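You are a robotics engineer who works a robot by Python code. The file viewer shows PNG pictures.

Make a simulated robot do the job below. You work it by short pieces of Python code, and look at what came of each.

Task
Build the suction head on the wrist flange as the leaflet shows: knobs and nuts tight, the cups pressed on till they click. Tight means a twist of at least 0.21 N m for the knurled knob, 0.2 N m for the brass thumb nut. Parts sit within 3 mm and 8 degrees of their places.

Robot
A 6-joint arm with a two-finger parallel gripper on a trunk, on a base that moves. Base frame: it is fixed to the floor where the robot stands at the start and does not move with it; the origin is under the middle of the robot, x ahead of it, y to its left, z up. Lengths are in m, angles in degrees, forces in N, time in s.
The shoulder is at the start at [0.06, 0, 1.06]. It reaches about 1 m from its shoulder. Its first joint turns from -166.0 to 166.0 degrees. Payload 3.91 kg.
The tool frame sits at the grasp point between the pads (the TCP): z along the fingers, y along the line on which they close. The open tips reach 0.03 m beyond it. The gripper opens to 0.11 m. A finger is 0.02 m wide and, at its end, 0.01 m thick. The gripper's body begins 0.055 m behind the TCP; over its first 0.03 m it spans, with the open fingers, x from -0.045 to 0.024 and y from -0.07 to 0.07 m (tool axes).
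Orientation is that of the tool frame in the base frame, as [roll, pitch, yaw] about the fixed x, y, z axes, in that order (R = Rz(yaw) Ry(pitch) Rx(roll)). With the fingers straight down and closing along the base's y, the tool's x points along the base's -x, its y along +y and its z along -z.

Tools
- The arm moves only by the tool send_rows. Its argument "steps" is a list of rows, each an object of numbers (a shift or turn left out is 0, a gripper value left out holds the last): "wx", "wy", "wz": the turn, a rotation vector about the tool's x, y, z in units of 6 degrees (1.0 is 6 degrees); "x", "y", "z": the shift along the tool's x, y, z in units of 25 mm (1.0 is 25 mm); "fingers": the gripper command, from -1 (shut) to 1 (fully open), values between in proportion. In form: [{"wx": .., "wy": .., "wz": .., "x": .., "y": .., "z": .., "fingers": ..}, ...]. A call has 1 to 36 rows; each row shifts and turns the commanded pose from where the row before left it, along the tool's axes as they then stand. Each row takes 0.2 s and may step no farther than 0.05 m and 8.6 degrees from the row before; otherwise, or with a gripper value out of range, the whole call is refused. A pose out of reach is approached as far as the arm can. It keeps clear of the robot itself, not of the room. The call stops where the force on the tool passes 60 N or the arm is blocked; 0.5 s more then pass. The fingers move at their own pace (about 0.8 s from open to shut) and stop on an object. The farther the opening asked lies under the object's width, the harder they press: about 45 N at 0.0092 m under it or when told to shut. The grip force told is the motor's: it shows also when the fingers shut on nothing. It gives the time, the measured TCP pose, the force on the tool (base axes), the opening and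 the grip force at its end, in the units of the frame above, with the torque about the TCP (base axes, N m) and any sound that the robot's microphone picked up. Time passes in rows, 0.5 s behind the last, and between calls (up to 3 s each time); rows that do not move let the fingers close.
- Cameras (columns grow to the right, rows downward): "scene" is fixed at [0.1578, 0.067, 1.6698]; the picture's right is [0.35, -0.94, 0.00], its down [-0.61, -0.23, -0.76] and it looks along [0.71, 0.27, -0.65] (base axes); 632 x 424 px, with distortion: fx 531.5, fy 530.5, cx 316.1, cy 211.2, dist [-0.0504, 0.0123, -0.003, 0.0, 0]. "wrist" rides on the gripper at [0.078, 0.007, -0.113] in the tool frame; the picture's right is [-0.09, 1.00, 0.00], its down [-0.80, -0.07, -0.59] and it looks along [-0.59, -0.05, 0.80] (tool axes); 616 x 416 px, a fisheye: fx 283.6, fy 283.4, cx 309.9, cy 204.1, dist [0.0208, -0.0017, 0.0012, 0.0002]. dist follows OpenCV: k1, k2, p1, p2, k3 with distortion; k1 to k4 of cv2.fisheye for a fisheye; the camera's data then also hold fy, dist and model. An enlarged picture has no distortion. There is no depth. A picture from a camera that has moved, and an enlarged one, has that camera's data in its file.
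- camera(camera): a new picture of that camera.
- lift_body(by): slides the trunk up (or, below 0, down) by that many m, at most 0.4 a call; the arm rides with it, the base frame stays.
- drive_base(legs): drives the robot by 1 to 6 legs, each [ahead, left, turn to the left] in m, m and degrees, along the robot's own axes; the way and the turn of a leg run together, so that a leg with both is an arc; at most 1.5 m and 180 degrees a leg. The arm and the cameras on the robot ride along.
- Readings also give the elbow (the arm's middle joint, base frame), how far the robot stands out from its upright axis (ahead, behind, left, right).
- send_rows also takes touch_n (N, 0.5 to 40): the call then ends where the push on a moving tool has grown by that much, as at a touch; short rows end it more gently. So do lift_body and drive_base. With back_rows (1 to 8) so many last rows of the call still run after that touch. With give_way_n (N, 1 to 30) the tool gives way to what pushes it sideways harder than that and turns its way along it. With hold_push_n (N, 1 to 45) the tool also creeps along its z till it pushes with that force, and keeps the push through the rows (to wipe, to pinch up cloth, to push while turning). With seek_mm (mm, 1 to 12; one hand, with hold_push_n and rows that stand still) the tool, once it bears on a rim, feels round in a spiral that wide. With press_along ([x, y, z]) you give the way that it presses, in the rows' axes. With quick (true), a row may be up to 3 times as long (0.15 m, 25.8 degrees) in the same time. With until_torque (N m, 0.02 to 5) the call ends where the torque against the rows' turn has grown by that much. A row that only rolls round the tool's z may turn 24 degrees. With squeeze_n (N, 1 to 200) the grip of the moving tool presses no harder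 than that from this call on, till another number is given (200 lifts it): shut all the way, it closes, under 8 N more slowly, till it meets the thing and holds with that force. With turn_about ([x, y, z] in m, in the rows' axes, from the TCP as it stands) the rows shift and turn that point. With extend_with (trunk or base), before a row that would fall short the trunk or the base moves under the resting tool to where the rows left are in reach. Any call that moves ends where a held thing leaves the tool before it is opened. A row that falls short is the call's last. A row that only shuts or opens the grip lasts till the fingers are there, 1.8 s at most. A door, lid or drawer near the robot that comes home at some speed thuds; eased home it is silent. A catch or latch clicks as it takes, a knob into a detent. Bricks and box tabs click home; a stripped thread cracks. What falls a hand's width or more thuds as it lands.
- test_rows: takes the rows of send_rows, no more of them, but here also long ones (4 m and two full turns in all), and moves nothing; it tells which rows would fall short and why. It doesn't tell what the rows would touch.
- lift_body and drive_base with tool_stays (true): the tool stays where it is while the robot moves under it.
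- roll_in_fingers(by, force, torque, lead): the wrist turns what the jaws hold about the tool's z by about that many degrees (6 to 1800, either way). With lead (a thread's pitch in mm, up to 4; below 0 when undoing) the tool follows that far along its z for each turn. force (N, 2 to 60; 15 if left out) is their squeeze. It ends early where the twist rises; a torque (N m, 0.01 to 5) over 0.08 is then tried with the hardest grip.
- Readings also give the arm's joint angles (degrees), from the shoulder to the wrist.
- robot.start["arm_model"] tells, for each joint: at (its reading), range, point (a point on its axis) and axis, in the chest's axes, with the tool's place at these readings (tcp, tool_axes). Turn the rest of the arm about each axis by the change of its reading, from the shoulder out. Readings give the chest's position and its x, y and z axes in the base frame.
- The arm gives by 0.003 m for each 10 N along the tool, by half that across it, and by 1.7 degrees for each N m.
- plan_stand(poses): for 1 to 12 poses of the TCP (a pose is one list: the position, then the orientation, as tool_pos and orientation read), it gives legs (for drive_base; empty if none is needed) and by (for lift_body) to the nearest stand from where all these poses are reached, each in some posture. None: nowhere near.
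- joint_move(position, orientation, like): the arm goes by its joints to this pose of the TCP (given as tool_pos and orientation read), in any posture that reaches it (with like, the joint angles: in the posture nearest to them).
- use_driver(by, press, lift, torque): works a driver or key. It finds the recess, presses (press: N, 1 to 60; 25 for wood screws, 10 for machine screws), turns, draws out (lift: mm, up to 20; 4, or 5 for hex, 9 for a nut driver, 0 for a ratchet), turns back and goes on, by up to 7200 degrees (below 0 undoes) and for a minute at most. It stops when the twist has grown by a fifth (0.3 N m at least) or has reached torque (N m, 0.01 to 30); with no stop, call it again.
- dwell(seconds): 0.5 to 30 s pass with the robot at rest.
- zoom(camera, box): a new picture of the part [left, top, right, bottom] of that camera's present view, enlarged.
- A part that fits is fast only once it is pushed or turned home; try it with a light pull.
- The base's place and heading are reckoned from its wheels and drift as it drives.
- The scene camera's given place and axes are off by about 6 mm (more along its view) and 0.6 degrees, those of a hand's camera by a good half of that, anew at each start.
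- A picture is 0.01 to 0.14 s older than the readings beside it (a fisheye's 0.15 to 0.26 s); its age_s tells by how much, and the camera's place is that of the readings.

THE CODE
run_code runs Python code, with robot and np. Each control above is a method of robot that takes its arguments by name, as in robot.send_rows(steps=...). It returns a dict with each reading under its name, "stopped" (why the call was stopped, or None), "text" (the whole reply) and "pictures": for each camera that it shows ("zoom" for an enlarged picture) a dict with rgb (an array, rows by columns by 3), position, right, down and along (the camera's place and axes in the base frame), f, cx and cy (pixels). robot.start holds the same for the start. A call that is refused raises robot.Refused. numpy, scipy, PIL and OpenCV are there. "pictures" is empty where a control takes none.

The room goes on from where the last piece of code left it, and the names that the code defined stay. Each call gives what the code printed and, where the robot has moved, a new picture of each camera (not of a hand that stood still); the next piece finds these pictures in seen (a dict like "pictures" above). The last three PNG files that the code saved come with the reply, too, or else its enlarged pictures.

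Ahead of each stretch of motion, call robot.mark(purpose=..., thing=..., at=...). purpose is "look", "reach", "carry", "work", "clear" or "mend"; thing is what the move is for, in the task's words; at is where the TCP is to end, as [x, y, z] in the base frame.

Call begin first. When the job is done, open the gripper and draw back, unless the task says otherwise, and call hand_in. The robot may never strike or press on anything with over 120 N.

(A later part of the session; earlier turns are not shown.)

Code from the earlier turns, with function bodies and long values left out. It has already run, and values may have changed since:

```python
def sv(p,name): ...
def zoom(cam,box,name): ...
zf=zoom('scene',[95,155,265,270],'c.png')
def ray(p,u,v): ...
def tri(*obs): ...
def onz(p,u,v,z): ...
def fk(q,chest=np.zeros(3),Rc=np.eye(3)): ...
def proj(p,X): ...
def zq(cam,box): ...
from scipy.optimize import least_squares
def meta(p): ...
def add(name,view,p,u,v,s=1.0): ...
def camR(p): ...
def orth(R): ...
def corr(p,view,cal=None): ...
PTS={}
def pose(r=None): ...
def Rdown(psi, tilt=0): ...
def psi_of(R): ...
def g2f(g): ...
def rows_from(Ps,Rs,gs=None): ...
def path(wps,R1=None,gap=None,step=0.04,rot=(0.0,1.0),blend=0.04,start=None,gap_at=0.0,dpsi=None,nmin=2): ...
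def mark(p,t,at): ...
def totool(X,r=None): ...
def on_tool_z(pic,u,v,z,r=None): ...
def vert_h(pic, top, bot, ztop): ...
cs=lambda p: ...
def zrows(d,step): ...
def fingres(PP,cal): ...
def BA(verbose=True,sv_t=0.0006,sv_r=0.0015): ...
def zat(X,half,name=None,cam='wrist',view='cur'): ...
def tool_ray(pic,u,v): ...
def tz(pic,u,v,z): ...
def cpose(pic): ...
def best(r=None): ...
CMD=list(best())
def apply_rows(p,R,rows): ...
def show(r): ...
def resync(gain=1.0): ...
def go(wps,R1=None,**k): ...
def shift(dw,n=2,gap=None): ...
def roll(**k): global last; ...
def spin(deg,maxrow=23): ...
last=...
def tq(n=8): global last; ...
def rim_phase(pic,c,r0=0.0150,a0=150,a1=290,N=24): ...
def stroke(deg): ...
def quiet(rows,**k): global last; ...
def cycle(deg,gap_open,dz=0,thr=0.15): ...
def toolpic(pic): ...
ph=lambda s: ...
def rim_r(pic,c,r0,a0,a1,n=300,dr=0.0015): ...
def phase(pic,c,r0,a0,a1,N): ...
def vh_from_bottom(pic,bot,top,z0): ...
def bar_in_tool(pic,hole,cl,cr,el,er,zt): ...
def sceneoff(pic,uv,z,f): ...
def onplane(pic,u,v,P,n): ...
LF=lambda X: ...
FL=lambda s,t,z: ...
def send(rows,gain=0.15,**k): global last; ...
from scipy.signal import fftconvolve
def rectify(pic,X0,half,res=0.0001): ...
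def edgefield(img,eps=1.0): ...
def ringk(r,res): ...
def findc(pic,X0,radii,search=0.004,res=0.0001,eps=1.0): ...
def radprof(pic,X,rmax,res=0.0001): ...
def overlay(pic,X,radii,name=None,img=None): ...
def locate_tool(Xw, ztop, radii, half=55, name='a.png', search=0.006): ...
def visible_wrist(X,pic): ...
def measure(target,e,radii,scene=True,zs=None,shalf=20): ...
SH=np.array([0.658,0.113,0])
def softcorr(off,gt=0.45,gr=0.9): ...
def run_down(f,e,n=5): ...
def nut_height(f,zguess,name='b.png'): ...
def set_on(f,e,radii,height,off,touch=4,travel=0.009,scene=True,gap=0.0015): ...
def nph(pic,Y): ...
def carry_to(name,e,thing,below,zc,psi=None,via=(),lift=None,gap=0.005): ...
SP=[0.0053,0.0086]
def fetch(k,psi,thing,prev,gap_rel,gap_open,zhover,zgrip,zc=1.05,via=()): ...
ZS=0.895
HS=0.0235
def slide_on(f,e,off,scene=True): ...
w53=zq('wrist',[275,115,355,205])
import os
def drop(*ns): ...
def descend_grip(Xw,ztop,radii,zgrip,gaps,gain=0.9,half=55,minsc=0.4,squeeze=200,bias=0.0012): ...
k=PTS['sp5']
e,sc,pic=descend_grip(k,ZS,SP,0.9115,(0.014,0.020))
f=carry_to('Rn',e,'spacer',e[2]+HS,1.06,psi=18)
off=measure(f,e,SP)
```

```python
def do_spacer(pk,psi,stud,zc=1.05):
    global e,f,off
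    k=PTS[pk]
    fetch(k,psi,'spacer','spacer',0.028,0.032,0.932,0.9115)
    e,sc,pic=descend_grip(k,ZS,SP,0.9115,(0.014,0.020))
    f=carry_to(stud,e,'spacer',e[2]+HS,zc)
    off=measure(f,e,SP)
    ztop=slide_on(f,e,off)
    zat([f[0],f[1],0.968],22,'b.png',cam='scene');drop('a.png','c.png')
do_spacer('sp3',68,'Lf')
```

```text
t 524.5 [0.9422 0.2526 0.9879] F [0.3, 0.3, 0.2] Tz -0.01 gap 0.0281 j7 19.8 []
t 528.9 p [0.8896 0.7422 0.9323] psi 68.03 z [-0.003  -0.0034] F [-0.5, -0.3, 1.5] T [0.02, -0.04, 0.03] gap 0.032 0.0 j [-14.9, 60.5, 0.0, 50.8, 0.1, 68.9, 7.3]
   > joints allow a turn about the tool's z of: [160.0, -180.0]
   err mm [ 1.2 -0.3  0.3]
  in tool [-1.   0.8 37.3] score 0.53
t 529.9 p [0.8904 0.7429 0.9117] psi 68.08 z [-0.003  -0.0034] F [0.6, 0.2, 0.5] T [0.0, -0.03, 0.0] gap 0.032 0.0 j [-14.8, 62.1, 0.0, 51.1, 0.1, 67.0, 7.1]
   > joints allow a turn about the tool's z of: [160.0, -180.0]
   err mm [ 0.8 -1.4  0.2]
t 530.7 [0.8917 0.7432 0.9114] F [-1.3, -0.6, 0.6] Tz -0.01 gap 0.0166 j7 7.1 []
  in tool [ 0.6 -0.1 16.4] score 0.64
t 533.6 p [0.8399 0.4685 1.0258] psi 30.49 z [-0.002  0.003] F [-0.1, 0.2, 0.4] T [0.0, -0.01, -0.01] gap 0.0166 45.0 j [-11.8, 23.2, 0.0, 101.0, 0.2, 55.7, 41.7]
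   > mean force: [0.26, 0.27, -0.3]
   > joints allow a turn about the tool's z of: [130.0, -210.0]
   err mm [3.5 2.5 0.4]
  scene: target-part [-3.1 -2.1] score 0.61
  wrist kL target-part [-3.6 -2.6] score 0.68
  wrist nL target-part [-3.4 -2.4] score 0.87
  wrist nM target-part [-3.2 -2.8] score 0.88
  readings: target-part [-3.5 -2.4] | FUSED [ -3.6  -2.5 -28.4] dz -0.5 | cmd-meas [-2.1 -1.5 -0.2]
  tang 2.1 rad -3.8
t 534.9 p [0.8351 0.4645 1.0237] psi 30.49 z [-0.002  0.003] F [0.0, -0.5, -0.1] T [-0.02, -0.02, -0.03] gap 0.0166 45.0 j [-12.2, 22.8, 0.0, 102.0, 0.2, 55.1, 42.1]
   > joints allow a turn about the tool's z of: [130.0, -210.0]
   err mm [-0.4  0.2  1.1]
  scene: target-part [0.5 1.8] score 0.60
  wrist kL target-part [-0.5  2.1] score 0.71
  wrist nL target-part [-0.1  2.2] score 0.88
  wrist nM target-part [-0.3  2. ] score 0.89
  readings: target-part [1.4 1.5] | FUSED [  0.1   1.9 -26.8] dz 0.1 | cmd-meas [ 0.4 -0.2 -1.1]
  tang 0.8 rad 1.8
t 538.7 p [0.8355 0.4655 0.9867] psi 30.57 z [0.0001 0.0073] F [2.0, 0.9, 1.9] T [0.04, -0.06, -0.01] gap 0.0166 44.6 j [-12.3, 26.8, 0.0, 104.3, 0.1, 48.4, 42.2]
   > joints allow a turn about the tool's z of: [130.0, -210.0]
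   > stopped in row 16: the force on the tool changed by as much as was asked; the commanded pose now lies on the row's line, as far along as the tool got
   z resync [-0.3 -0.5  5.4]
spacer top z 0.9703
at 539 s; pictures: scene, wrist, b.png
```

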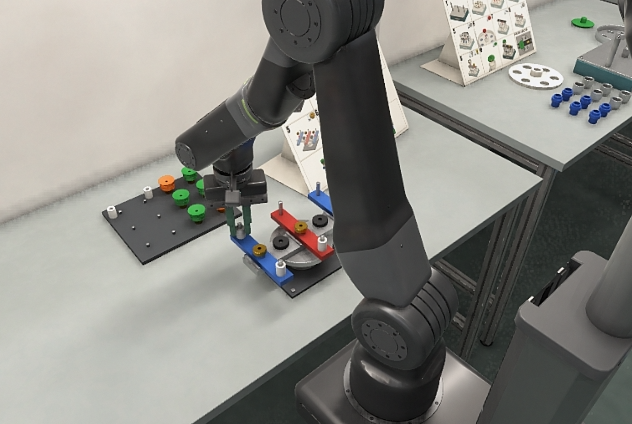

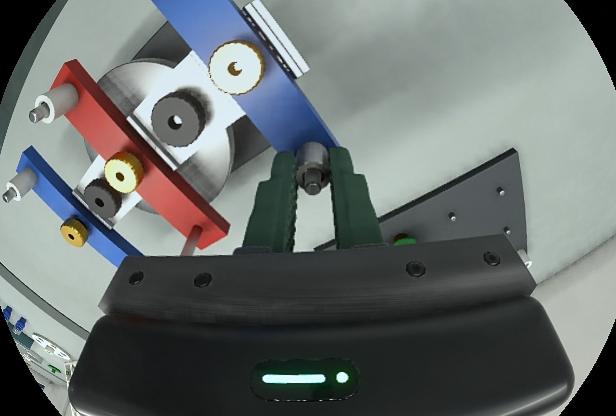

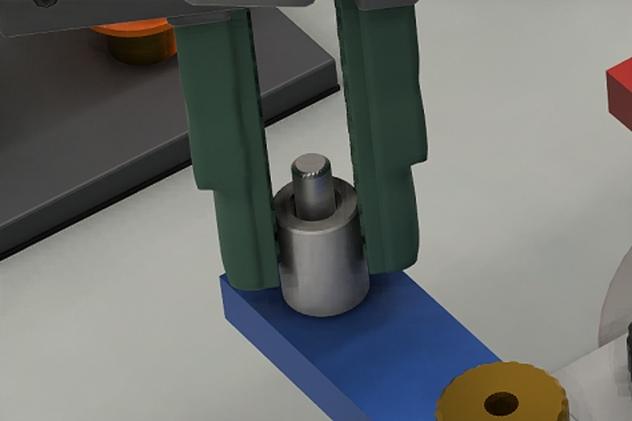

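```python
def softcorr(off,gt=0.45,gr=0.9):
    r_=CMD[0]-SH;r_[2]=0;r_/=np.linalg.norm(r_);t_=np.array([-r_[1],r_[0],0])
    ot=off@t_;big=np.sign(ot)*max(0,abs(ot)-0.003)
    a=(gt*(ot-big)+big)*t_+gr*(off@r_)*r_
    b=0.9*off-0.8*(CMD[0]-best()[0]);b[2]=0
    return 0.4*a+0.6*b
do_spacer('sp4',72,'Mf')
```

```text
t 539.4 [0.835  0.4651 0.9861] F [0.2, 0.2, -0.8] Tz 0.0 gap 0.0277 j7 42.2 []
t 542.9 p [0.8693 0.8079 0.9307] psi 71.98 z [-0.0023  0.0017] F [0.2, 0.4, -0.6] T [0.02, 0.0, -0.03] gap 0.0315 0.1 j [-17.7, 68.4, 0.0, 34.3, 0.2, 77.2, 6.2]
   > joints allow a turn about the tool's z of: [160.0, -170.0]
   err mm [-1.4 -1.8 -1.3]
  in tool [-1.1 -0.3 35.7] score 0.60
t 544.0 p [0.8684 0.8093 0.9121] psi 72.02 z [-0.0027  0.    ] F [2.0, 0.5, -0.1] T [-0.01, -0.05, 0.01] gap 0.0315 0.0 j [-17.8, 69.9, 0.0, 34.2, 0.2, 75.9, 6.2]
   > joints allow a turn about the tool's z of: [160.0, -170.0]
   err mm [-1.8 -0.6  0.6]
t 544.8 [0.8684 0.8093 0.9126] F [0.4, 0.1, -0.4] Tz 0.01 gap 0.0166 j7 6.2 []
  in tool [-0.6 -0.4 17.6] score 0.55
t 549.1 p [0.9195 0.4146 1.0283] psi 24.73 z [ 0.0018 -0.001 ] F [0.1, -0.6, -0.6] T [-0.02, -0.04, 0.01] gap 0.0166 44.8 j [2.0, 22.9, 0.0, 100.9, -0.1, 56.1, 33.8]
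   > mean force: [0.27, 0.18, -0.18]
   > joints allow a turn about the tool's z of: [130.0, -200.0]
   err mm [-2.  -0.7  2. ]
  scene: target-part [1.9 1.4] score 0.64
  wrist kR target-part [1.6 1.3] score 0.63
  wrist nM target-part [1.5 1.3] score 0.87
  wrist nR target-part [1.7 0.7] score 0.88
  readings: target-part [1.7 1.1] | FUSED [  1.5   1.2 -30.1] dz -0.4 | cmd-meas [ 1.2  0.4 -1.2]
t 549.9 p [0.9217 0.4167 1.0239] psi 24.73 z [ 0.0014 -0.0017] F [-0.4, -0.5, -0.6] T [-0.02, -0.04, -0.02] gap 0.0166 45.1 j [2.0, 23.7, 0.0, 100.8, -0.1, 55.5, 33.8]
   > joints allow a turn about the tool's z of: [130.0, -200.0]
   err mm [0.3 0.8 1.3]
  scene: target-part [ 0.5 -0.5] score 0.63
  wrist kR target-part [ 0.2 -0.5] score 0.67
  wrist nM target-part [ 0.2 -0.4] score 0.87
  wrist nR target-part [ 0.3 -0.9] score 0.88
  readings: target-part [-0.5 -1. ] | FUSED [  0.1  -0.6 -25.8] dz -0.2 | cmd-meas [-0.3 -0.8 -1.3]
t 553.8 p [0.922  0.4166 0.9877] psi 24.30 z [-0.0017 -0.0016] F [-1.5, -2.4, 1.4] T [-0.04, 0.01, 0.0] gap 0.0166 44.7 j [2.1, 27.6, 0.0, 102.8, 0.0, 49.8, 34.1]
   > joints allow a turn about the tool's z of: [140.0, -200.0]
   > stopped in row 16: the force on the tool changed by as much as was asked; the commanded pose now lies on the row's line, as far along as the tool got
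   z resync [0.4 0.8 5.4]
spacer top z 0.9702
at 554 s; pictures: scene, wrist, b.png
```

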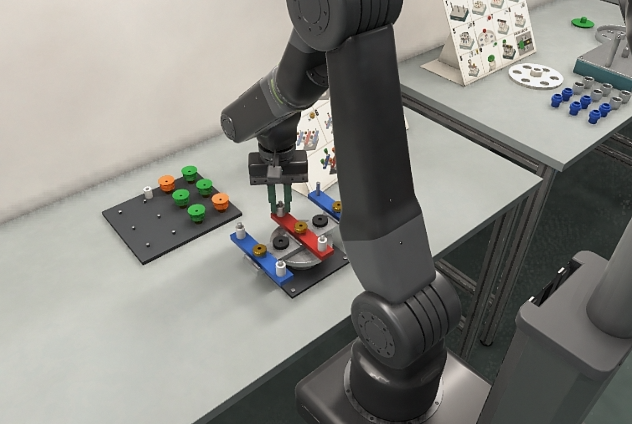

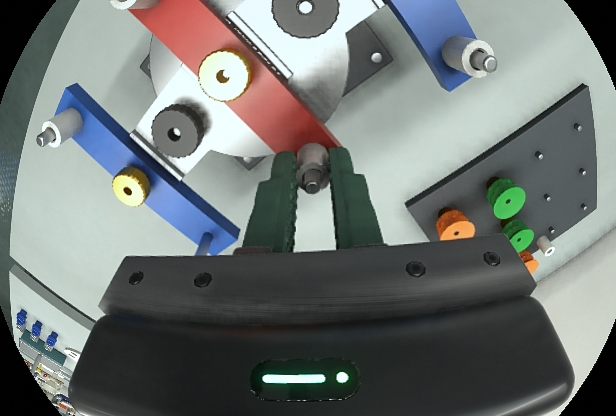

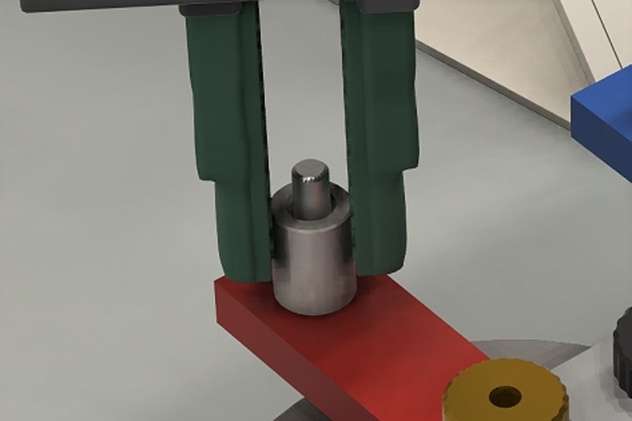

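```python
k=PTS['sp6']
fetch(k,112,'spacer','spacer',0.028,0.030,0.932,0.9115)
wc1=zat(PTS['cupO1'],70,'a.png')
sc1=zoom('scene',[180,186,240,226],'b.png')
e,sc,pic=locate_tool(k,ZS,SP,name=None)
```

```text
t 554.8 [0.9221 0.417  0.9871] F [0.1, 0.5, -0.3] Tz 0.01 gap 0.0274 j7 34.1 []
t 559.0 p [0.9594 0.7697 0.931 ] psi 111.99 z [-0.0018 -0.0001] F [-0.5, -0.6, -0.9] T [-0.01, -0.02, -0.01] gap 0.0295 0.1 j [-10.0, 67.8, 0.0, 35.5, 0.1, 76.6, -41.5]
   > joints allow a turn about the tool's z of: [210.0, -130.0]
   err mm [ 0.6 -0.3 -1. ]
b.png 10.46 times; it has an f, cx and cy of its own 5561.2 1429.2 264.2 (421, 632, 3)
  in tool [-1.8 -0.9 36. ] score 0.69
at 559 s; pictures: scene, wrist, a.png, b.png
```

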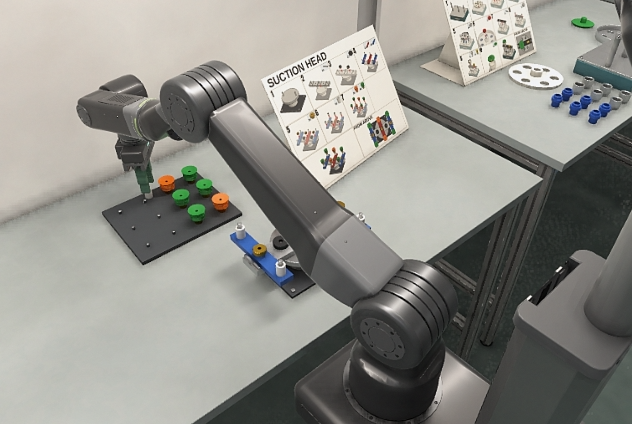

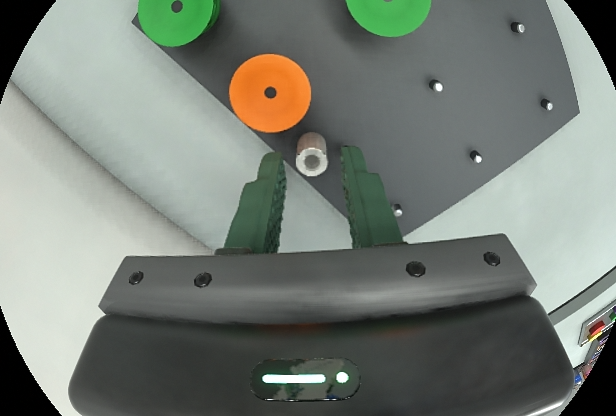

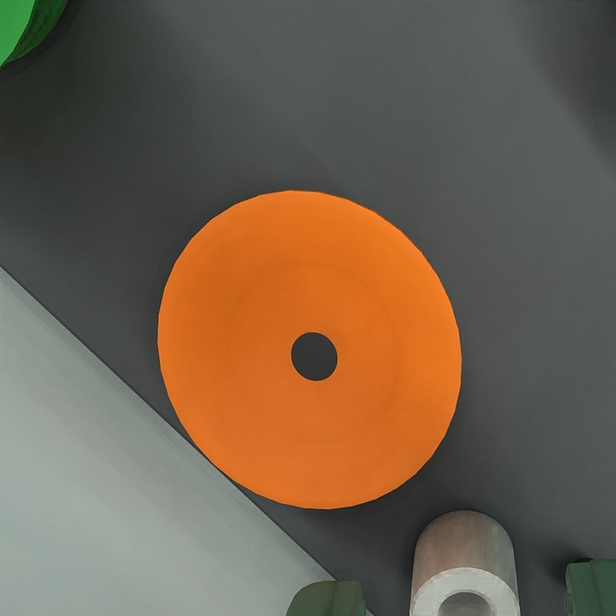

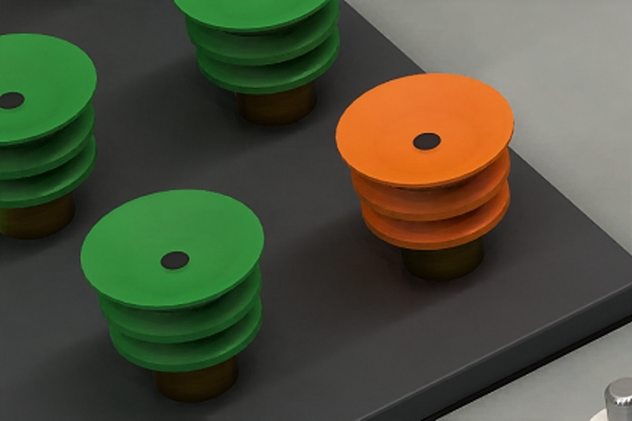

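```python
c=cs(sc1);ax=PTS['cupG4']
def ring_from(c,ax,ul,ur,vb):
    # left/right extreme columns and lowest row of a level ring about a known axis
    a=np.linspace(0,2*np.pi,361)
    def fn(x):
        uv=proj(c,np.stack([ax[0]+x[0]*np.cos(a),ax[1]+x[0]*np.sin(a),0*a+x[1]],1));return [uv[:,0].max()-uv[:,0].min()-(ur-ul),uv[:,1].max()-vb]
    return least_squares(fn,[0.015,0.89],x_scale=0.001).x
for n,v in [('lip',(81,264,306)),('ring1',(99,261,338)),('ring2',(110,262,366)),('ring2low',(110,262,372)),('fitting bottom',(156,238,402))]: print(n,ring_from(c,ax,*v))
X,sc=findc(corr(wc1,'cur'),np.array([*PTS['cupO1'][:2],0.9023]),[0.003]);print(X,sc);PTS['cupO1']=X
X,sc=findc(cs(zf),onz(cs(zf),352,60,0.9023),[0.003]);print(X,sc);PTS['cupG1']=X
e,sc,pic=descend_grip(k,ZS,SP,0.9115,(0.014,0.020))
f=carry_to('Rf',e,'spacer',e[2]+HS,1.05,lift=1.0)
off=measure(f,e,SP)
ztop=slide_on(f,e,off)
zat([f[0],f[1],0.968],22,'b.png',cam='scene');drop('a.png','c.png')
```

```text
lip [0.0189 0.9062]
ring1 [0.0168 0.8955]
ring2 [0.0159 0.8869]
ring2low [0.0159 0.8852]
fitting bottom [0.0086 0.8702]
[0.9924 0.7374 0.9023] 0.9932346629164724
[1.0437 0.7048 0.9023] 0.9111973119938659
  in tool [-1.8 -0.9 36. ] score 0.69
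t 560.2 p [0.9601 0.7726 0.9121] psi 111.99 z [-0.0021 -0.001 ] F [-0.1, 0.5, -0.1] T [-0.01, -0.04, -0.01] gap 0.0295 0.1 j [-10.0, 69.6, 0.0, 35.0, 0.1, 75.4, -41.5]
   > joints allow a turn about the tool's z of: [210.0, -130.0]
   err mm [1.2 0.  0.6]
t 561.0 [0.9594 0.7729 0.9119] F [-0.2, 0.0, -0.5] Tz 0.0 gap 0.0167 j7 -41.4 []
  in tool [-0.  -0.3 16.9] score 0.63
t 565.4 p [1.0062 0.365  1.0237] psi 19.47 z [0.0005 0.0028] F [0.1, -0.1, -0.6] T [-0.02, -0.01, 0.02] gap 0.0167 45.2 j [15.9, 26.7, 0.0, 96.2, 0.1, 56.9, 25.0]
   > mean force: [0.2, -0.12, -0.14]
   > joints allow a turn about the tool's z of: [140.0, -190.0]
   err mm [-1.   0.5 -1.8]
  scene: target-part [0.5 0.1] score 0.71
  wrist nR target-part [-0.1  0.6] score 0.86
  readings: target-part [ 0.8 -0.3] | FUSED [  0.3   0.2 -26.7] dz -0.1 | cmd-meas [ 0.6 -0.3  1.1]
t 568.9 p [1.008  0.365  0.9859] psi 19.45 z [0.0006 0.0008] F [2.5, -1.9, 8.2] T [-0.08, 0.02, -0.01] gap 0.0167 45.2 j [15.9, 30.6, 0.0, 98.2, 0.0, 51.1, 25.1]
   > joints allow a turn about the tool's z of: [140.0, -190.0]
   err mm [ 1.2 -0.   2.4]
spacer top z 0.969
at 569 s; pictures: scene, wrist, b.png
```

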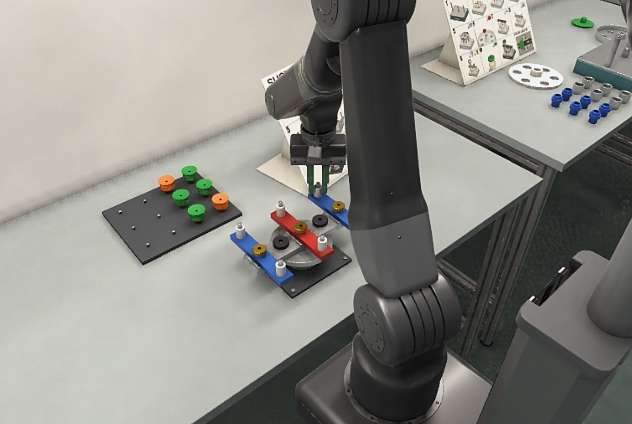

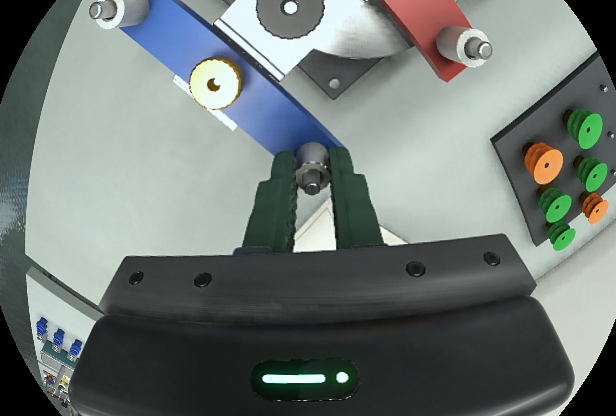

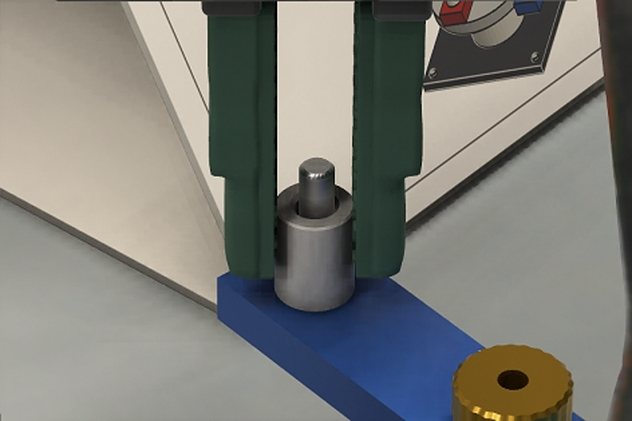

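```python
CMD[0][2]=0.9835
CUP=[0.003];ZC=0.9023
k=PTS['cupG4']
fetch(k,16,'green cup','spacer',0.028,0.050,0.946,0.911,zc=1.04)
e,sc,pic=locate_tool(k,ZC,CUP,half=70)
X,sc=findc(toolpic(pic),e+[0,0,-0.0039],[0.0189]);print(X,sc)
```

```text
t 570.8 [1.0081 0.3648 0.9856] F [0.1, -0.2, -0.6] Tz 0.03 gap 0.0278 j7 24.9 []
t 573.7 p [0.9177 0.6159 0.9479] psi 16.00 z [-0.0012 -0.0025] F [0.2, 0.6, -0.6] T [0.04, -0.02, 0.01] gap 0.0497 0.0 j [-8.8, 47.6, 0.0, 74.6, 0.0, 58.0, 53.3]
   > joints allow a turn about the tool's z of: [120.0, -220.0]
   err mm [-0.7 -0.8  1.9]
  in tool [-0.5  0.7 45.6] score 0.97
[-0.0003  0.0007  0.0417] 0.8893057353817817
at 574 s; pictures: scene, wrist, a.png
```

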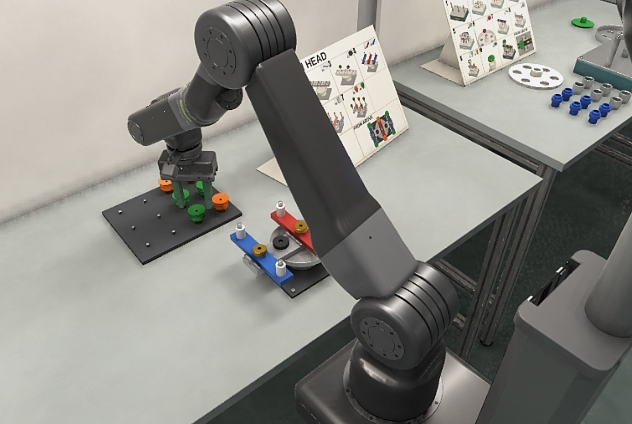

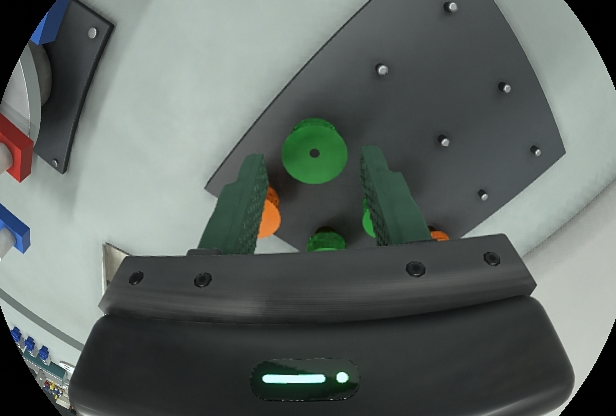

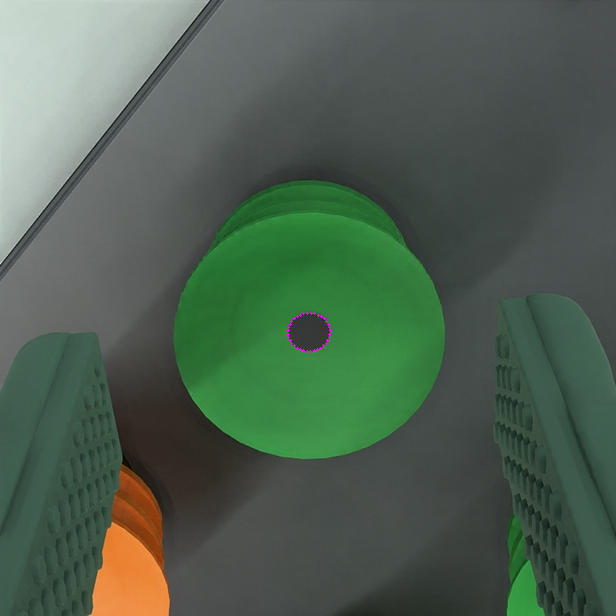

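```python
e,sc,pic=descend_grip(k,ZC,CUP,0.911,(0.025,0.040),half=70,bias=0.0005)
X,sc=findc(toolpic(pic),e+[0,0,-0.0039],[0.0189]);print(X,sc)
s60=zat(k+[0,0,-0.01],22,'b.png',cam='scene')
```

```text
in tool [-0.5  0.7 45.6] score 0.98
t 574.9 p [0.9192 0.6154 0.9103] psi 16.05 z [-0.0011 -0.0008] F [0.3, 0.2, -0.5] T [0.0, 0.02, -0.01] gap 0.0497 0.1 j [-8.7, 50.8, 0.0, 75.6, 0.0, 53.7, 53.1]
   > joints allow a turn about the tool's z of: [120.0, -220.0]
   err mm [ 0.7 -1.2 -0.7]
t 575.9 [0.919  0.6157 0.9118] F [0.0, -0.1, 0.8] Tz -0.01 gap 0.0353 j7 52.8 []
  in tool [ 0.8 -0.3  9.5] score 0.94
[ 0.0009 -0.0001  0.0056] 0.5719741805577219
at 576 s; pictures: scene, wrist, c.png, b.png
```

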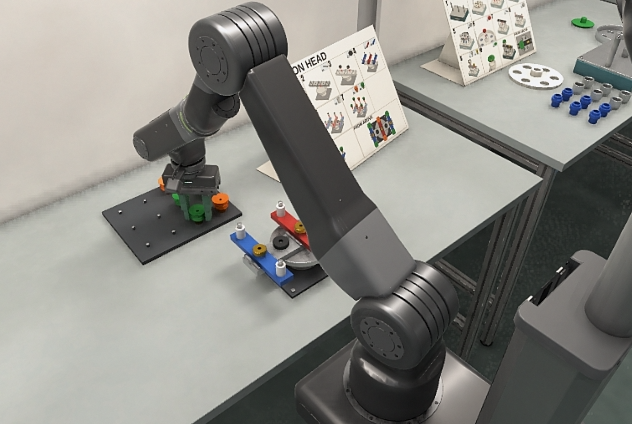

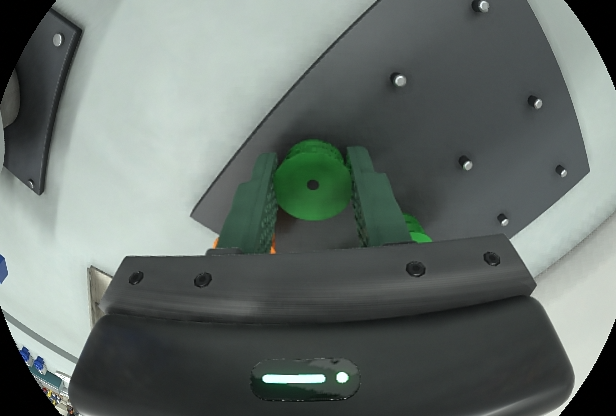

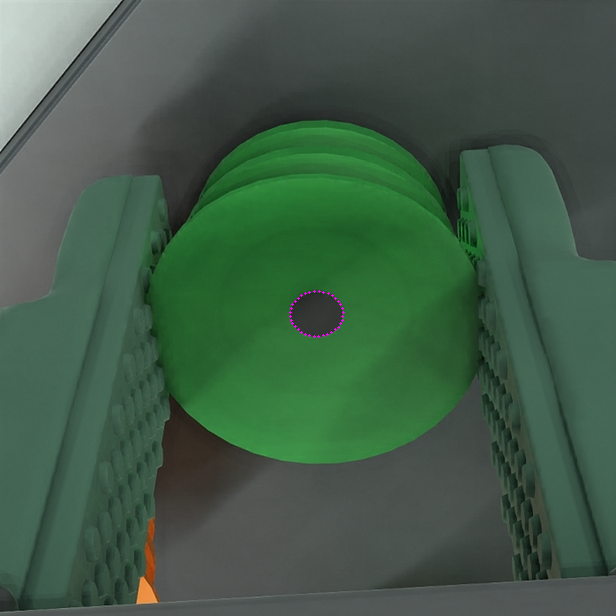

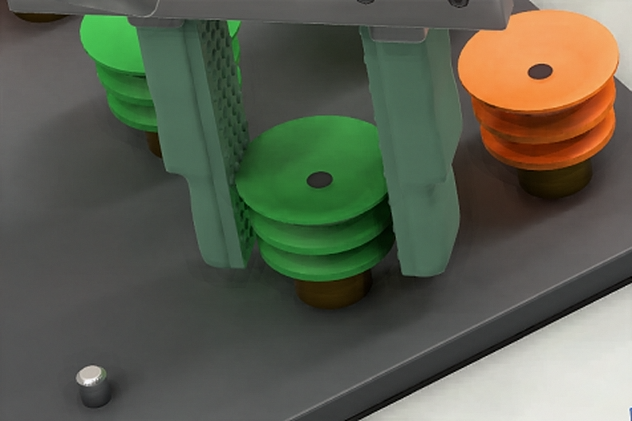

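```python
HC=0.032
def cup_state(e):
    pic=zq('wrist',[245,115,385,255]);tp=toolpic(pic)
    e2,sc=findc(tp,e,CUP,search=0.005);X,s2=findc(tp,e2+[0,0,-0.0039],[0.0189],search=0.003)
    print('  cup in hand',(e2*1000).round(1),'%.2f'%sc,'lip',(X*1000).round(1),'%.2f'%s2);return e2,pic
f=carry_to('Ln',e,'green cup',e[2]+HC,1.075,lift=1.03)
e2,pic=cup_state(e)
off=measure(f,e2,CUP,shalf=28)
```

```text
t 579.8 p [0.7695 0.357  1.0285] psi 25.00 z [0.     0.0002] F [-0.6, -0.7, -0.5] T [0.01, -0.02, 0.02] gap 0.0353 45.3 j [-19.1, 7.3, 0.0, 120.3, 0.0, 52.4, 54.6]
   > mean force: [0.37, -0.07, -0.26]
   > joints allow a turn about the tool's z of: [110.0, -220.0]
   err mm [-0.7  2.9  1.3]
  cup in hand [ 0.7 -0.3  9.5] 0.87 lip [ 0.9 -0.2  5.6] 0.56
  scene: target-part [-0.3 -2.8] score 0.89
  readings: target-part [ 0.5 -2.7] | FUSED [  0.1  -2.6 -38.7] dz 0.4 | cmd-meas [ 0.4 -1.7 -0.8]
at 580 s; pictures: scene, wrist, b.png
```

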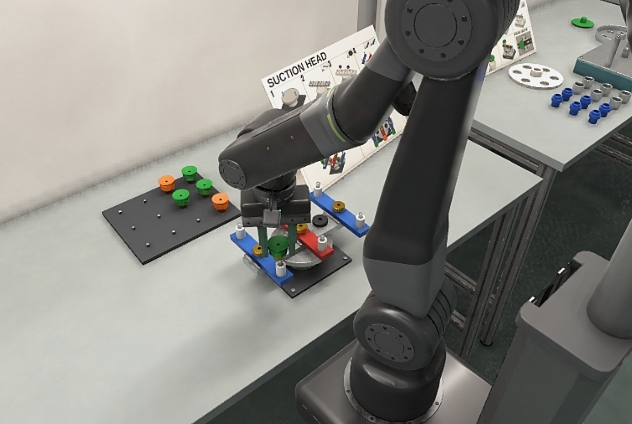

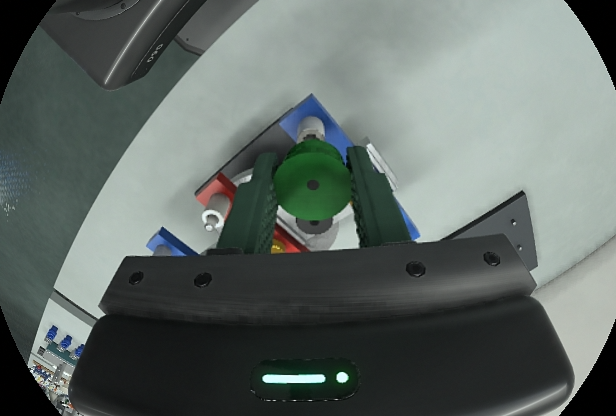

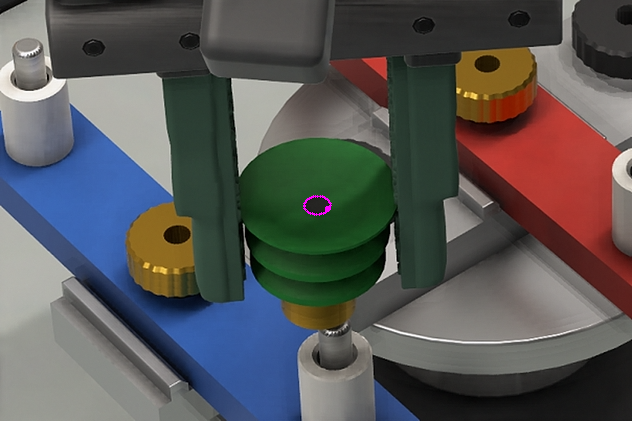

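```python
def halfring(pic,X0,r,search=0.004,span=75,res=0.0001):
    # fits the camera-side arc of a level circle
    img,n=rectify(pic,X0,r+search+0.001,res);E=edgefield(img)
    az=np.arctan2(*(pic['position']-X0)[[1,0]]);K=ringk(r,res);m=K.shape[0]//2;g=np.arange(-m,m+1);x,y=np.meshgrid(g,g)
    K=K*(np.cos(np.arctan2(-y,-x)-az)>np.cos(np.radians(span)));K/=np.abs(K).sum()
    S=fftconvolve(E,K,mode='same').real;k=int(search/res);sub=S[n-k:n+k+1,n-k:n+k+1];j,i=np.unravel_index(sub.argmax(),sub.shape)
    return np.array([X0[0]+(i-k)*res,X0[1]+(j-k)*res,X0[2]]),float(sub.max())
def fitting(f,e,off,name='b.png'):
    top=f-off;bot=top+[0,0,-HC];pic=zat(bot+[0,0,0.005],16,cam='scene');c=cs(pic)
    X,sc=halfring(c,bot,0.0088);X2,s2=halfring(c,top+[0,0,-0.0171],0.0159);X3,s3=halfring(c,np.array([f[0],f[1],0.946]),0.0089,search=0.002)
    overlay(c,X2,[0.0159],name,overlay(c,X,[0.0088]))
    print('  target-fitting',((f-X)[:2]*1000).round(1),'%.2f'%sc,'target-ring2',((f-X2)[:2]*1000).round(1),'%.2f'%s2,'target-top',(off[:2]*1000).round(1));return f-X
fo=fitting(f,e2,off)
```

```text
target-fitting [ 0.7 -3.4] 0.89 target-ring2 [ 0.3 -2.8] 0.94 target-top [ 0.1 -2.6]
at 580 s; pictures: b.png
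```

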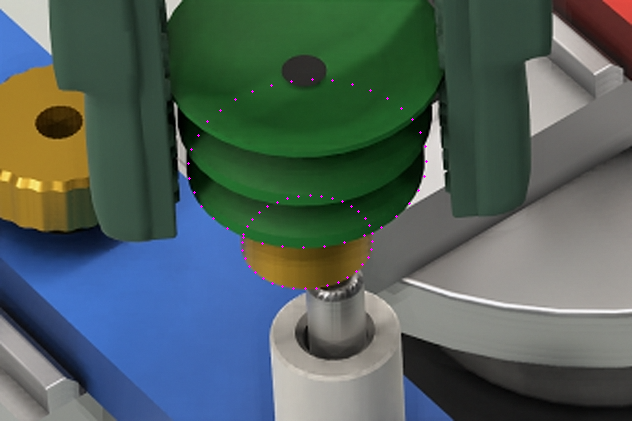

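```python
def aim(off,fo): 
    o=0.25*off+0.75*fo;o[2]=off[2];return o
o=aim(off,fo);g=-off[2]-HC
send(shift(softcorr(o)+[0,0,-(g-0.002)],2),gain=0)
off=measure(f,e2,CUP,shalf=28);fo=fitting(f,e2,off)
```

```text
t 580.5 p [0.7701 0.3554 1.0222] psi 25.00 z [0.     0.0002] F [-0.1, 0.9, -0.3] T [0.0, -0.01, 0.01] gap 0.0353 44.7 j [-18.9, 8.0, 0.0, 121.0, 0.0, 51.0, 54.4]
   > joints allow a turn about the tool's z of: [110.0, -220.0]
   err mm [ 0.2  2.  -0.9]
  scene: target-part [-1.2 -1.1] score 0.90
  readings: target-part [-0.1 -1.1] | FUSED [ -0.7  -0.9 -32.5] dz 0.5 | cmd-meas [-0.2 -2.   0.9]
  target-fitting [-0.2 -1.6] 0.88 target-ring2 [-0.5 -1.1] 0.95 target-top [-0.7 -0.9]
at 581 s; pictures: scene, wrist, b.png
```

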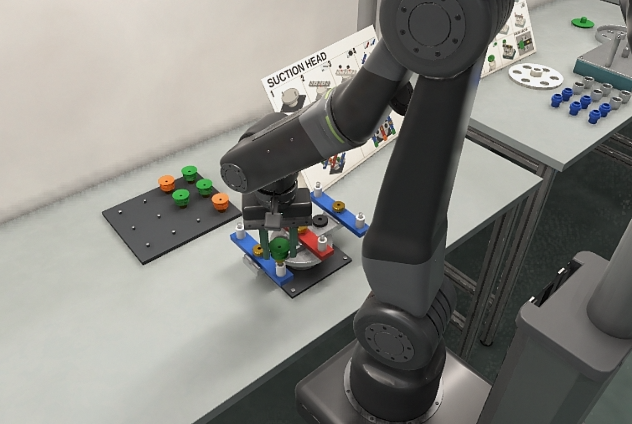

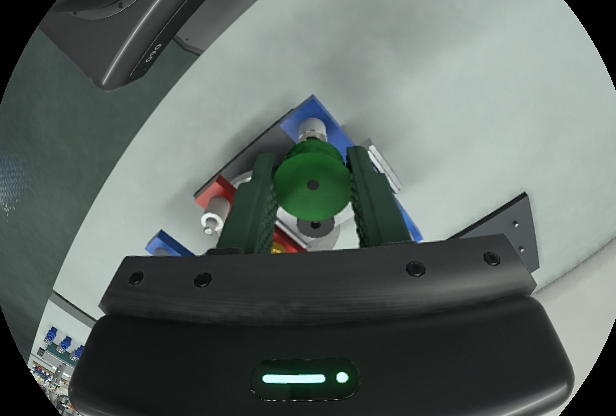

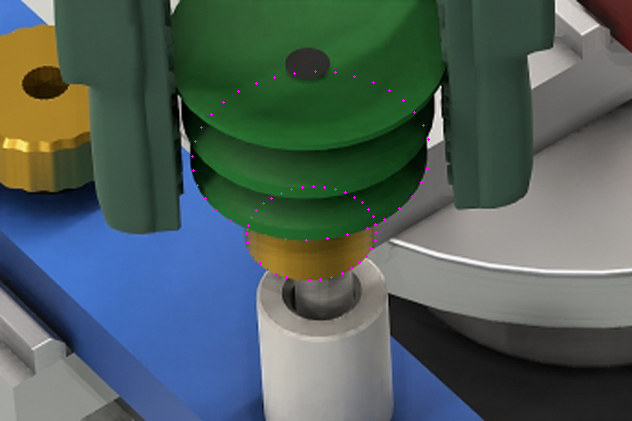

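```python
mark('work','green cup',[f[0],f[1],0.9695+HC+e2[2]])
send(shift([-0.0002,-0.0009,0],2)+zrows(0.013,0.001),touch_n=8)
e3,pic=cup_state(e2);off=measure(f,e3,CUP,shalf=28);fo=fitting(f,e3,off)
```

```text
t 583.7 p [0.7707 0.3544 1.0114] psi 25.00 z [ 0.0029 -0.0014] F [0.9, 3.1, 7.9] T [-0.26, -0.12, 0.04] gap 0.0353 45.3 j [-18.9, 9.3, 0.0, 122.2, -0.3, 48.6, 54.6]
   > joints allow a turn about the tool's z of: [110.0, -220.0]
   > heard: snap
   err mm [1.1 1.9 1.4]
  cup in hand [ 0.7 -0.3  9.5] 0.88 lip [ 1.  -0.2  5.6] 0.53
  scene: target-part [-1.5  0.4] score 0.91
  readings: target-part [-0.8  0. ] | FUSED [ -1.3   0.5 -21.4] dz 0.2 | cmd-meas [-0.6 -1.1 -0.8]
  target-fitting [-0.4 -0.4] 0.86 target-ring2 [-0.9  0.3] 0.94 target-top [-1.3  0.5]
at 584 s; pictures: scene, wrist, b.png
```

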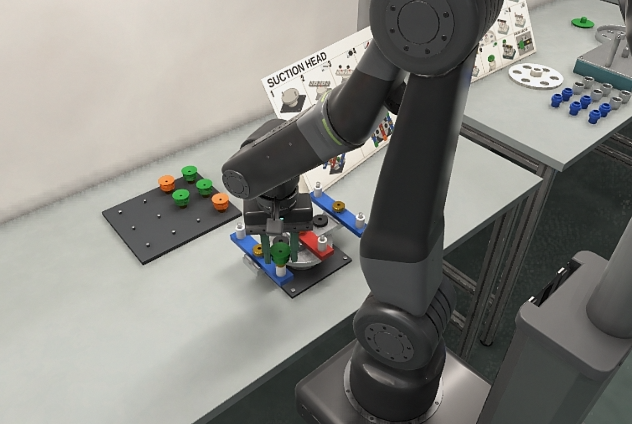

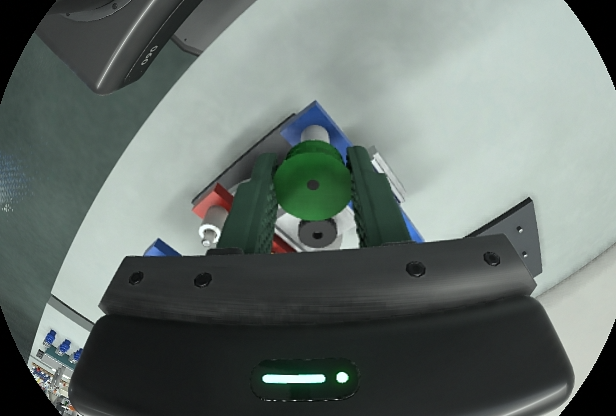

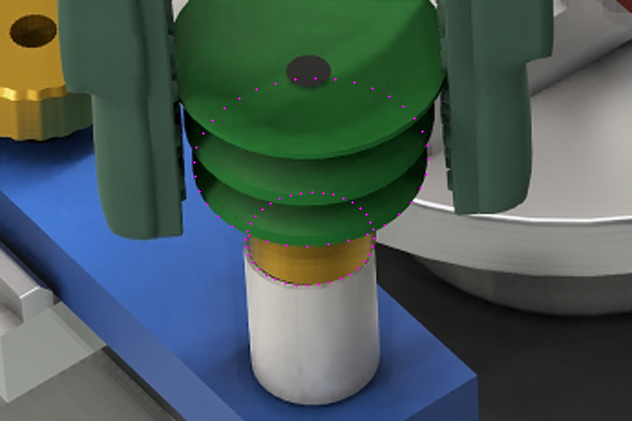

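```python
def pull_test():
    z0=best()[0][2];F0=last['wrist_force'][2]
    d=(max(F0,0)+3.5)/3.7*0.001
    quiet([dict(z=-d/2/0.025),dict(z=-d/2/0.025),dict(),dict()])
    print('  pull: raised cmd %.1f mm, moved %.1f mm, mean force'%(d*1000,(best()[0][2]-z0)*1000),last.get('mean force'));return last['mean force'][2]
pull_test()
off=measure(f,e3,CUP,shalf=28);fo=fitting(f,e3,off)
```

```text
t 584.6 [0.7709 0.3546 1.0114] F [-1.2, 3.3, -1.7] Tz -0.03 gap 0.0353 j7 54.7 []
  pull: raised cmd 3.1 mm, moved 0.0 mm, mean force [-0.74, 4.13, -2.45]
  scene: target-part [-1.4 -0. ] score 0.90
  readings: target-part [-1.  -0.1] | FUSED [ -1.2   0.  -21.4] dz 0.2 | cmd-meas [-0.8 -1.3  2.3]
  target-fitting [-0.4 -0.4] 0.88 target-ring2 [-0.9 -0.1] 0.95 target-top [-1.2  0. ]
at 585 s; pictures: scene, wrist, b.png
```

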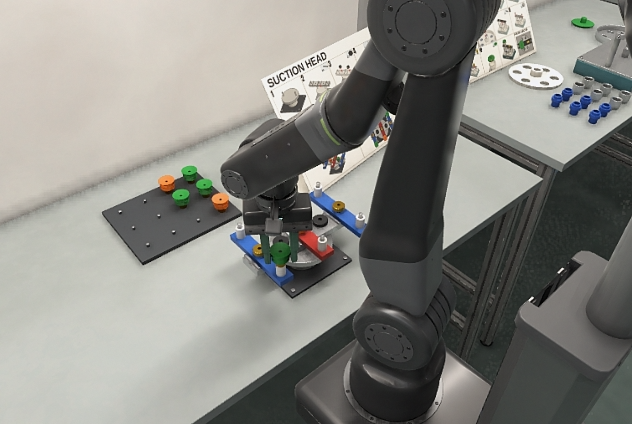

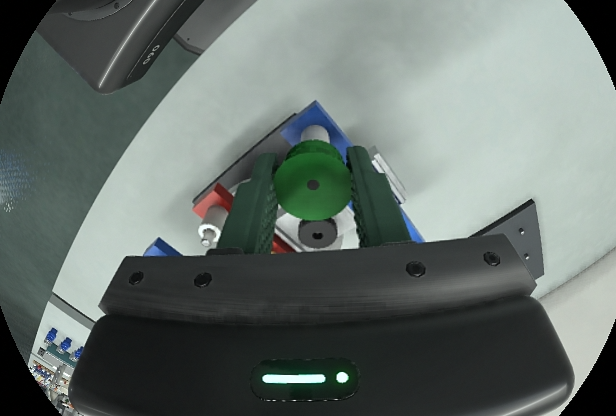

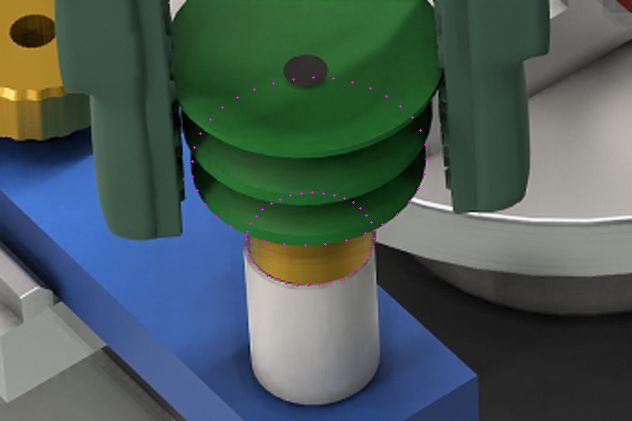

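```python
def cup_fetch(pk,stud,thing,prev,psi=16,via=(),cvia=()):
    global e,f,off,fo
    k=PTS[pk]
    fetch(k,psi,thing,prev,0.050,0.050,0.946,0.911,zc=1.085,via=via)
    e,sc,pic=descend_grip(k,ZC,CUP,0.911,(0.030,0.040),half=70,bias=0.0005,minsc=0.7)
    f=carry_to(stud,e,thing,e[2]+HC,1.08,lift=1.035,via=cvia,gap=0.006,psi=(18 if stud=='Rn' else None))
    e,pic=cup_state(e)
    off=measure(f,e,CUP,shalf=28);fo=fitting(f,e,off);drop('a.png','c.png')
def cup_press(thing):
    global e,off,fo
    o=aim(off,fo);g=-off[2]-HC
    if np.hypot(*o[:2])>0.0012:
        send(shift(softcorr(o)+[0,0,-max(0,g-0.003)],2),gain=0)
        off=measure(f,e,CUP,shalf=28);fo=fitting(f,e,off);o=aim(off,fo);g=-off[2]-HC
        assert np.hypot(*o[:2])<0.0024
    mark('work',thing,[CMD[0][0],CMD[0][1],0.9695+HC+e[2]])
    send(shift(softcorr(o,0.6,0.9)+[0,0,-max(0.0003,g-0.0015)],2)+zrows(0.016,0.0012),touch_n=10)
    snap='snap' in last['text'] or 'click' in last['text']
    e,pic=cup_state(e);off=measure(f,e,CUP,shalf=28)
    print('SNAP',snap,'top above stud %.1f'%(-off[2]*1000))
    if snap and -off[2]<0.023: pull_test()
    fo=fitting(f,e,off);drop('a.png')
cup_fetch('cupO2','Mn','orange cup','green cup')
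```

```text
t 585.6 [0.7708 0.354  1.012 ] F [0.1, 1.0, -0.1] Tz -0.03 gap 0.0505 j7 54.3 []
t 589.0 p [0.9733 0.5845 0.9471] psi 16.00 z [ 0.0028 -0.0003] F [0.8, 0.7, -0.5] T [0.05, -0.01, -0.03] gap 0.0505 0.0 j [-2.4, 47.6, 0.0, 74.6, -0.2, 57.7, 47.0]
   > joints allow a turn about the tool's z of: [120.0, -220.0]
   err mm [ 1.9 -0.5  1.1]
  in tool [ 2.3  0.6 44.8] score 0.99
t 590.3 p [0.9706 0.5838 0.9093] psi 16.01 z [ 0.0023 -0.001 ] F [-0.5, -1.1, 0.3] T [0.02, 0.03, -0.01] gap 0.0505 0.0 j [-2.6, 50.8, 0.0, 76.0, -0.2, 53.2, 47.2]
   > joints allow a turn about the tool's z of: [120.0, -220.0]
   err mm [-1.1 -0.8 -1.7]
t 591.4 [0.9709 0.585  0.9104] F [-1.7, -1.2, 2.2] Tz -0.03 gap 0.0361 j7 47.1 []
  in tool [-1.2 -0.3  8.1] score 0.99
t 595.4 p [0.8553 0.3019 1.0245] psi 18.75 z [-0.0012 -0.0032] F [0.6, 0.7, 0.0] T [0.01, -0.01, 0.01] gap 0.0361 44.8 j [2.7, 8.5, 0.0, 119.9, 0.0, 51.8, 39.1]
   > mean force: [-0.06, 0.22, -0.26]
   > joints allow a turn about the tool's z of: [130.0, -210.0]
   err mm [ 0.6 -1.7 -1.8]
  cup in hand [-1.2 -0.3  8.1] 0.98 lip [-1.  -0.3  4.2] 0.73
  scene: target-part [-1.2  1.2] score 0.98
  wrist kL target-part [-1.5  1.7] score 0.66
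  wrist nL target-part [-0.8  1.2] score 0.84
  readings: target-part [-0.7  2. ] | FUSED [ -1.    1.4 -36.3] dz 0.1 | cmd-meas [-0.3  1.   1.1]
  target-fitting [-0.4  1.2] 0.84 target-ring2 [-0.8  1.3] 0.95 target-top [-1.   1.4]
at 595 s; pictures: scene, wrist, b.png
```

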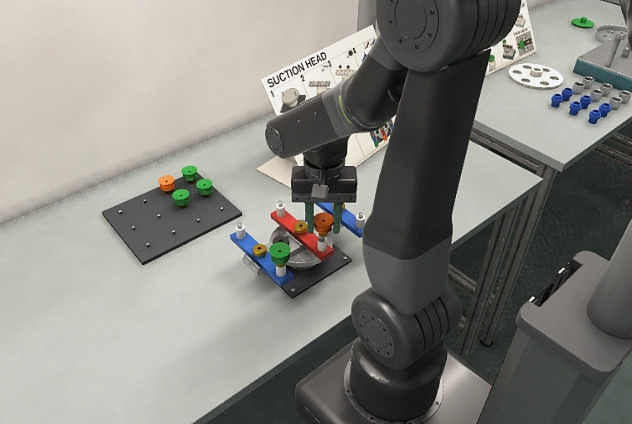

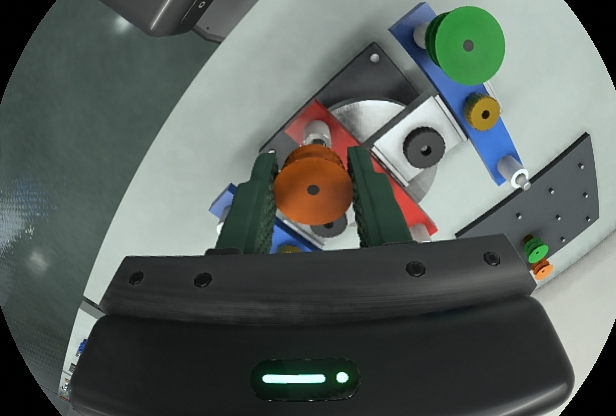

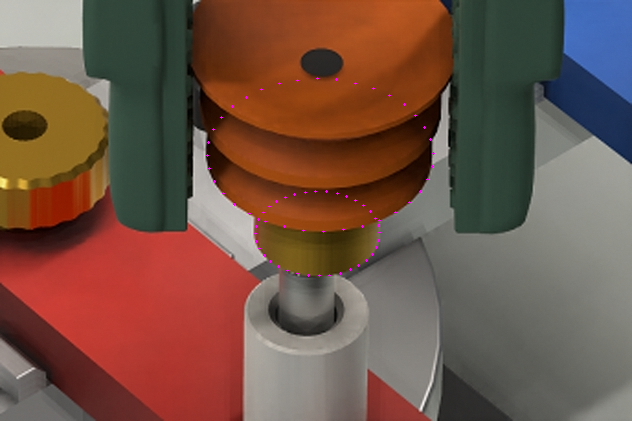

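```python
cup_press('orange cup')
```

```text
t 596.0 p [0.8549 0.3032 1.0244] psi 18.75 z [ 0.0001 -0.0022] F [0.5, -0.1, -0.3] T [-0.01, -0.02, 0.0] gap 0.0361 44.5 j [2.6, 8.6, 0.0, 119.8, 0.0, 51.7, 39.2]
   > joints allow a turn about the tool's z of: [130.0, -210.0]
   err mm [ 0.1 -0.2  0. ]
  scene: target-part [-0.9  0.3] score 0.98
  wrist kL target-part [-0.8  1.4] score 0.62
  wrist nL target-part [-0.4  1.1] score 0.85
  readings: target-part [-0.3  0.7] | FUSED [ -0.7   0.7 -35.9] dz -0.1 | cmd-meas [-0.1  0.2 -0. ]
  target-fitting [-0.3  0.3] 0.89 target-ring2 [-0.7  0.4] 0.95 target-top [-0.7  0.7]
t 599.9 p [0.8544 0.304  1.0096] psi 18.65 z [ 0.0019 -0.0108] F [3.3, -1.8, 1.6] T [-0.22, -0.1, 0.01] gap 0.0361 44.6 j [2.1, 10.8, 0.0, 121.0, -0.6, 48.7, 40.1]
   > joints allow a turn about the tool's z of: [130.0, -210.0]
   > heard: snap
   > stopped in row 16: the force on the tool changed by as much as was asked; the commanded pose now lies on the row's line, as far along as the tool got
   z resync [-0.   0.4  3.7]
  cup in hand [-1.2 -0.3  8.1] 0.98 lip [-1.  -0.3  4.2] 0.72
  scene: target-part [-1.3 -0.6] score 0.98
  wrist kL target-part [-0.8 -0.3] score 0.59
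  wrist nL target-part [-0.4 -0.5] score 0.85
  readings: target-part [0.1 0. ] | FUSED [ -0.5  -0.2 -21.8] dz 0.6 | cmd-meas [ 0.  -0.3 -0.5]
SNAP True top above stud 21.8
t 600.8 [0.8543 0.3042 1.0096] F [4.6, -4.3, -1.6] Tz 0.02 gap 0.0361 j7 40.2 []
  pull: raised cmd 1.4 mm, moved 0.0 mm, mean force [5.0, -3.89, -2.58]
  target-fitting [ 0.1 -0.2] 0.91 target-ring2 [-0.4 -0.3] 0.92 target-top [-0.5 -0.2]
at 601 s; pictures: scene, wrist, b.png
```

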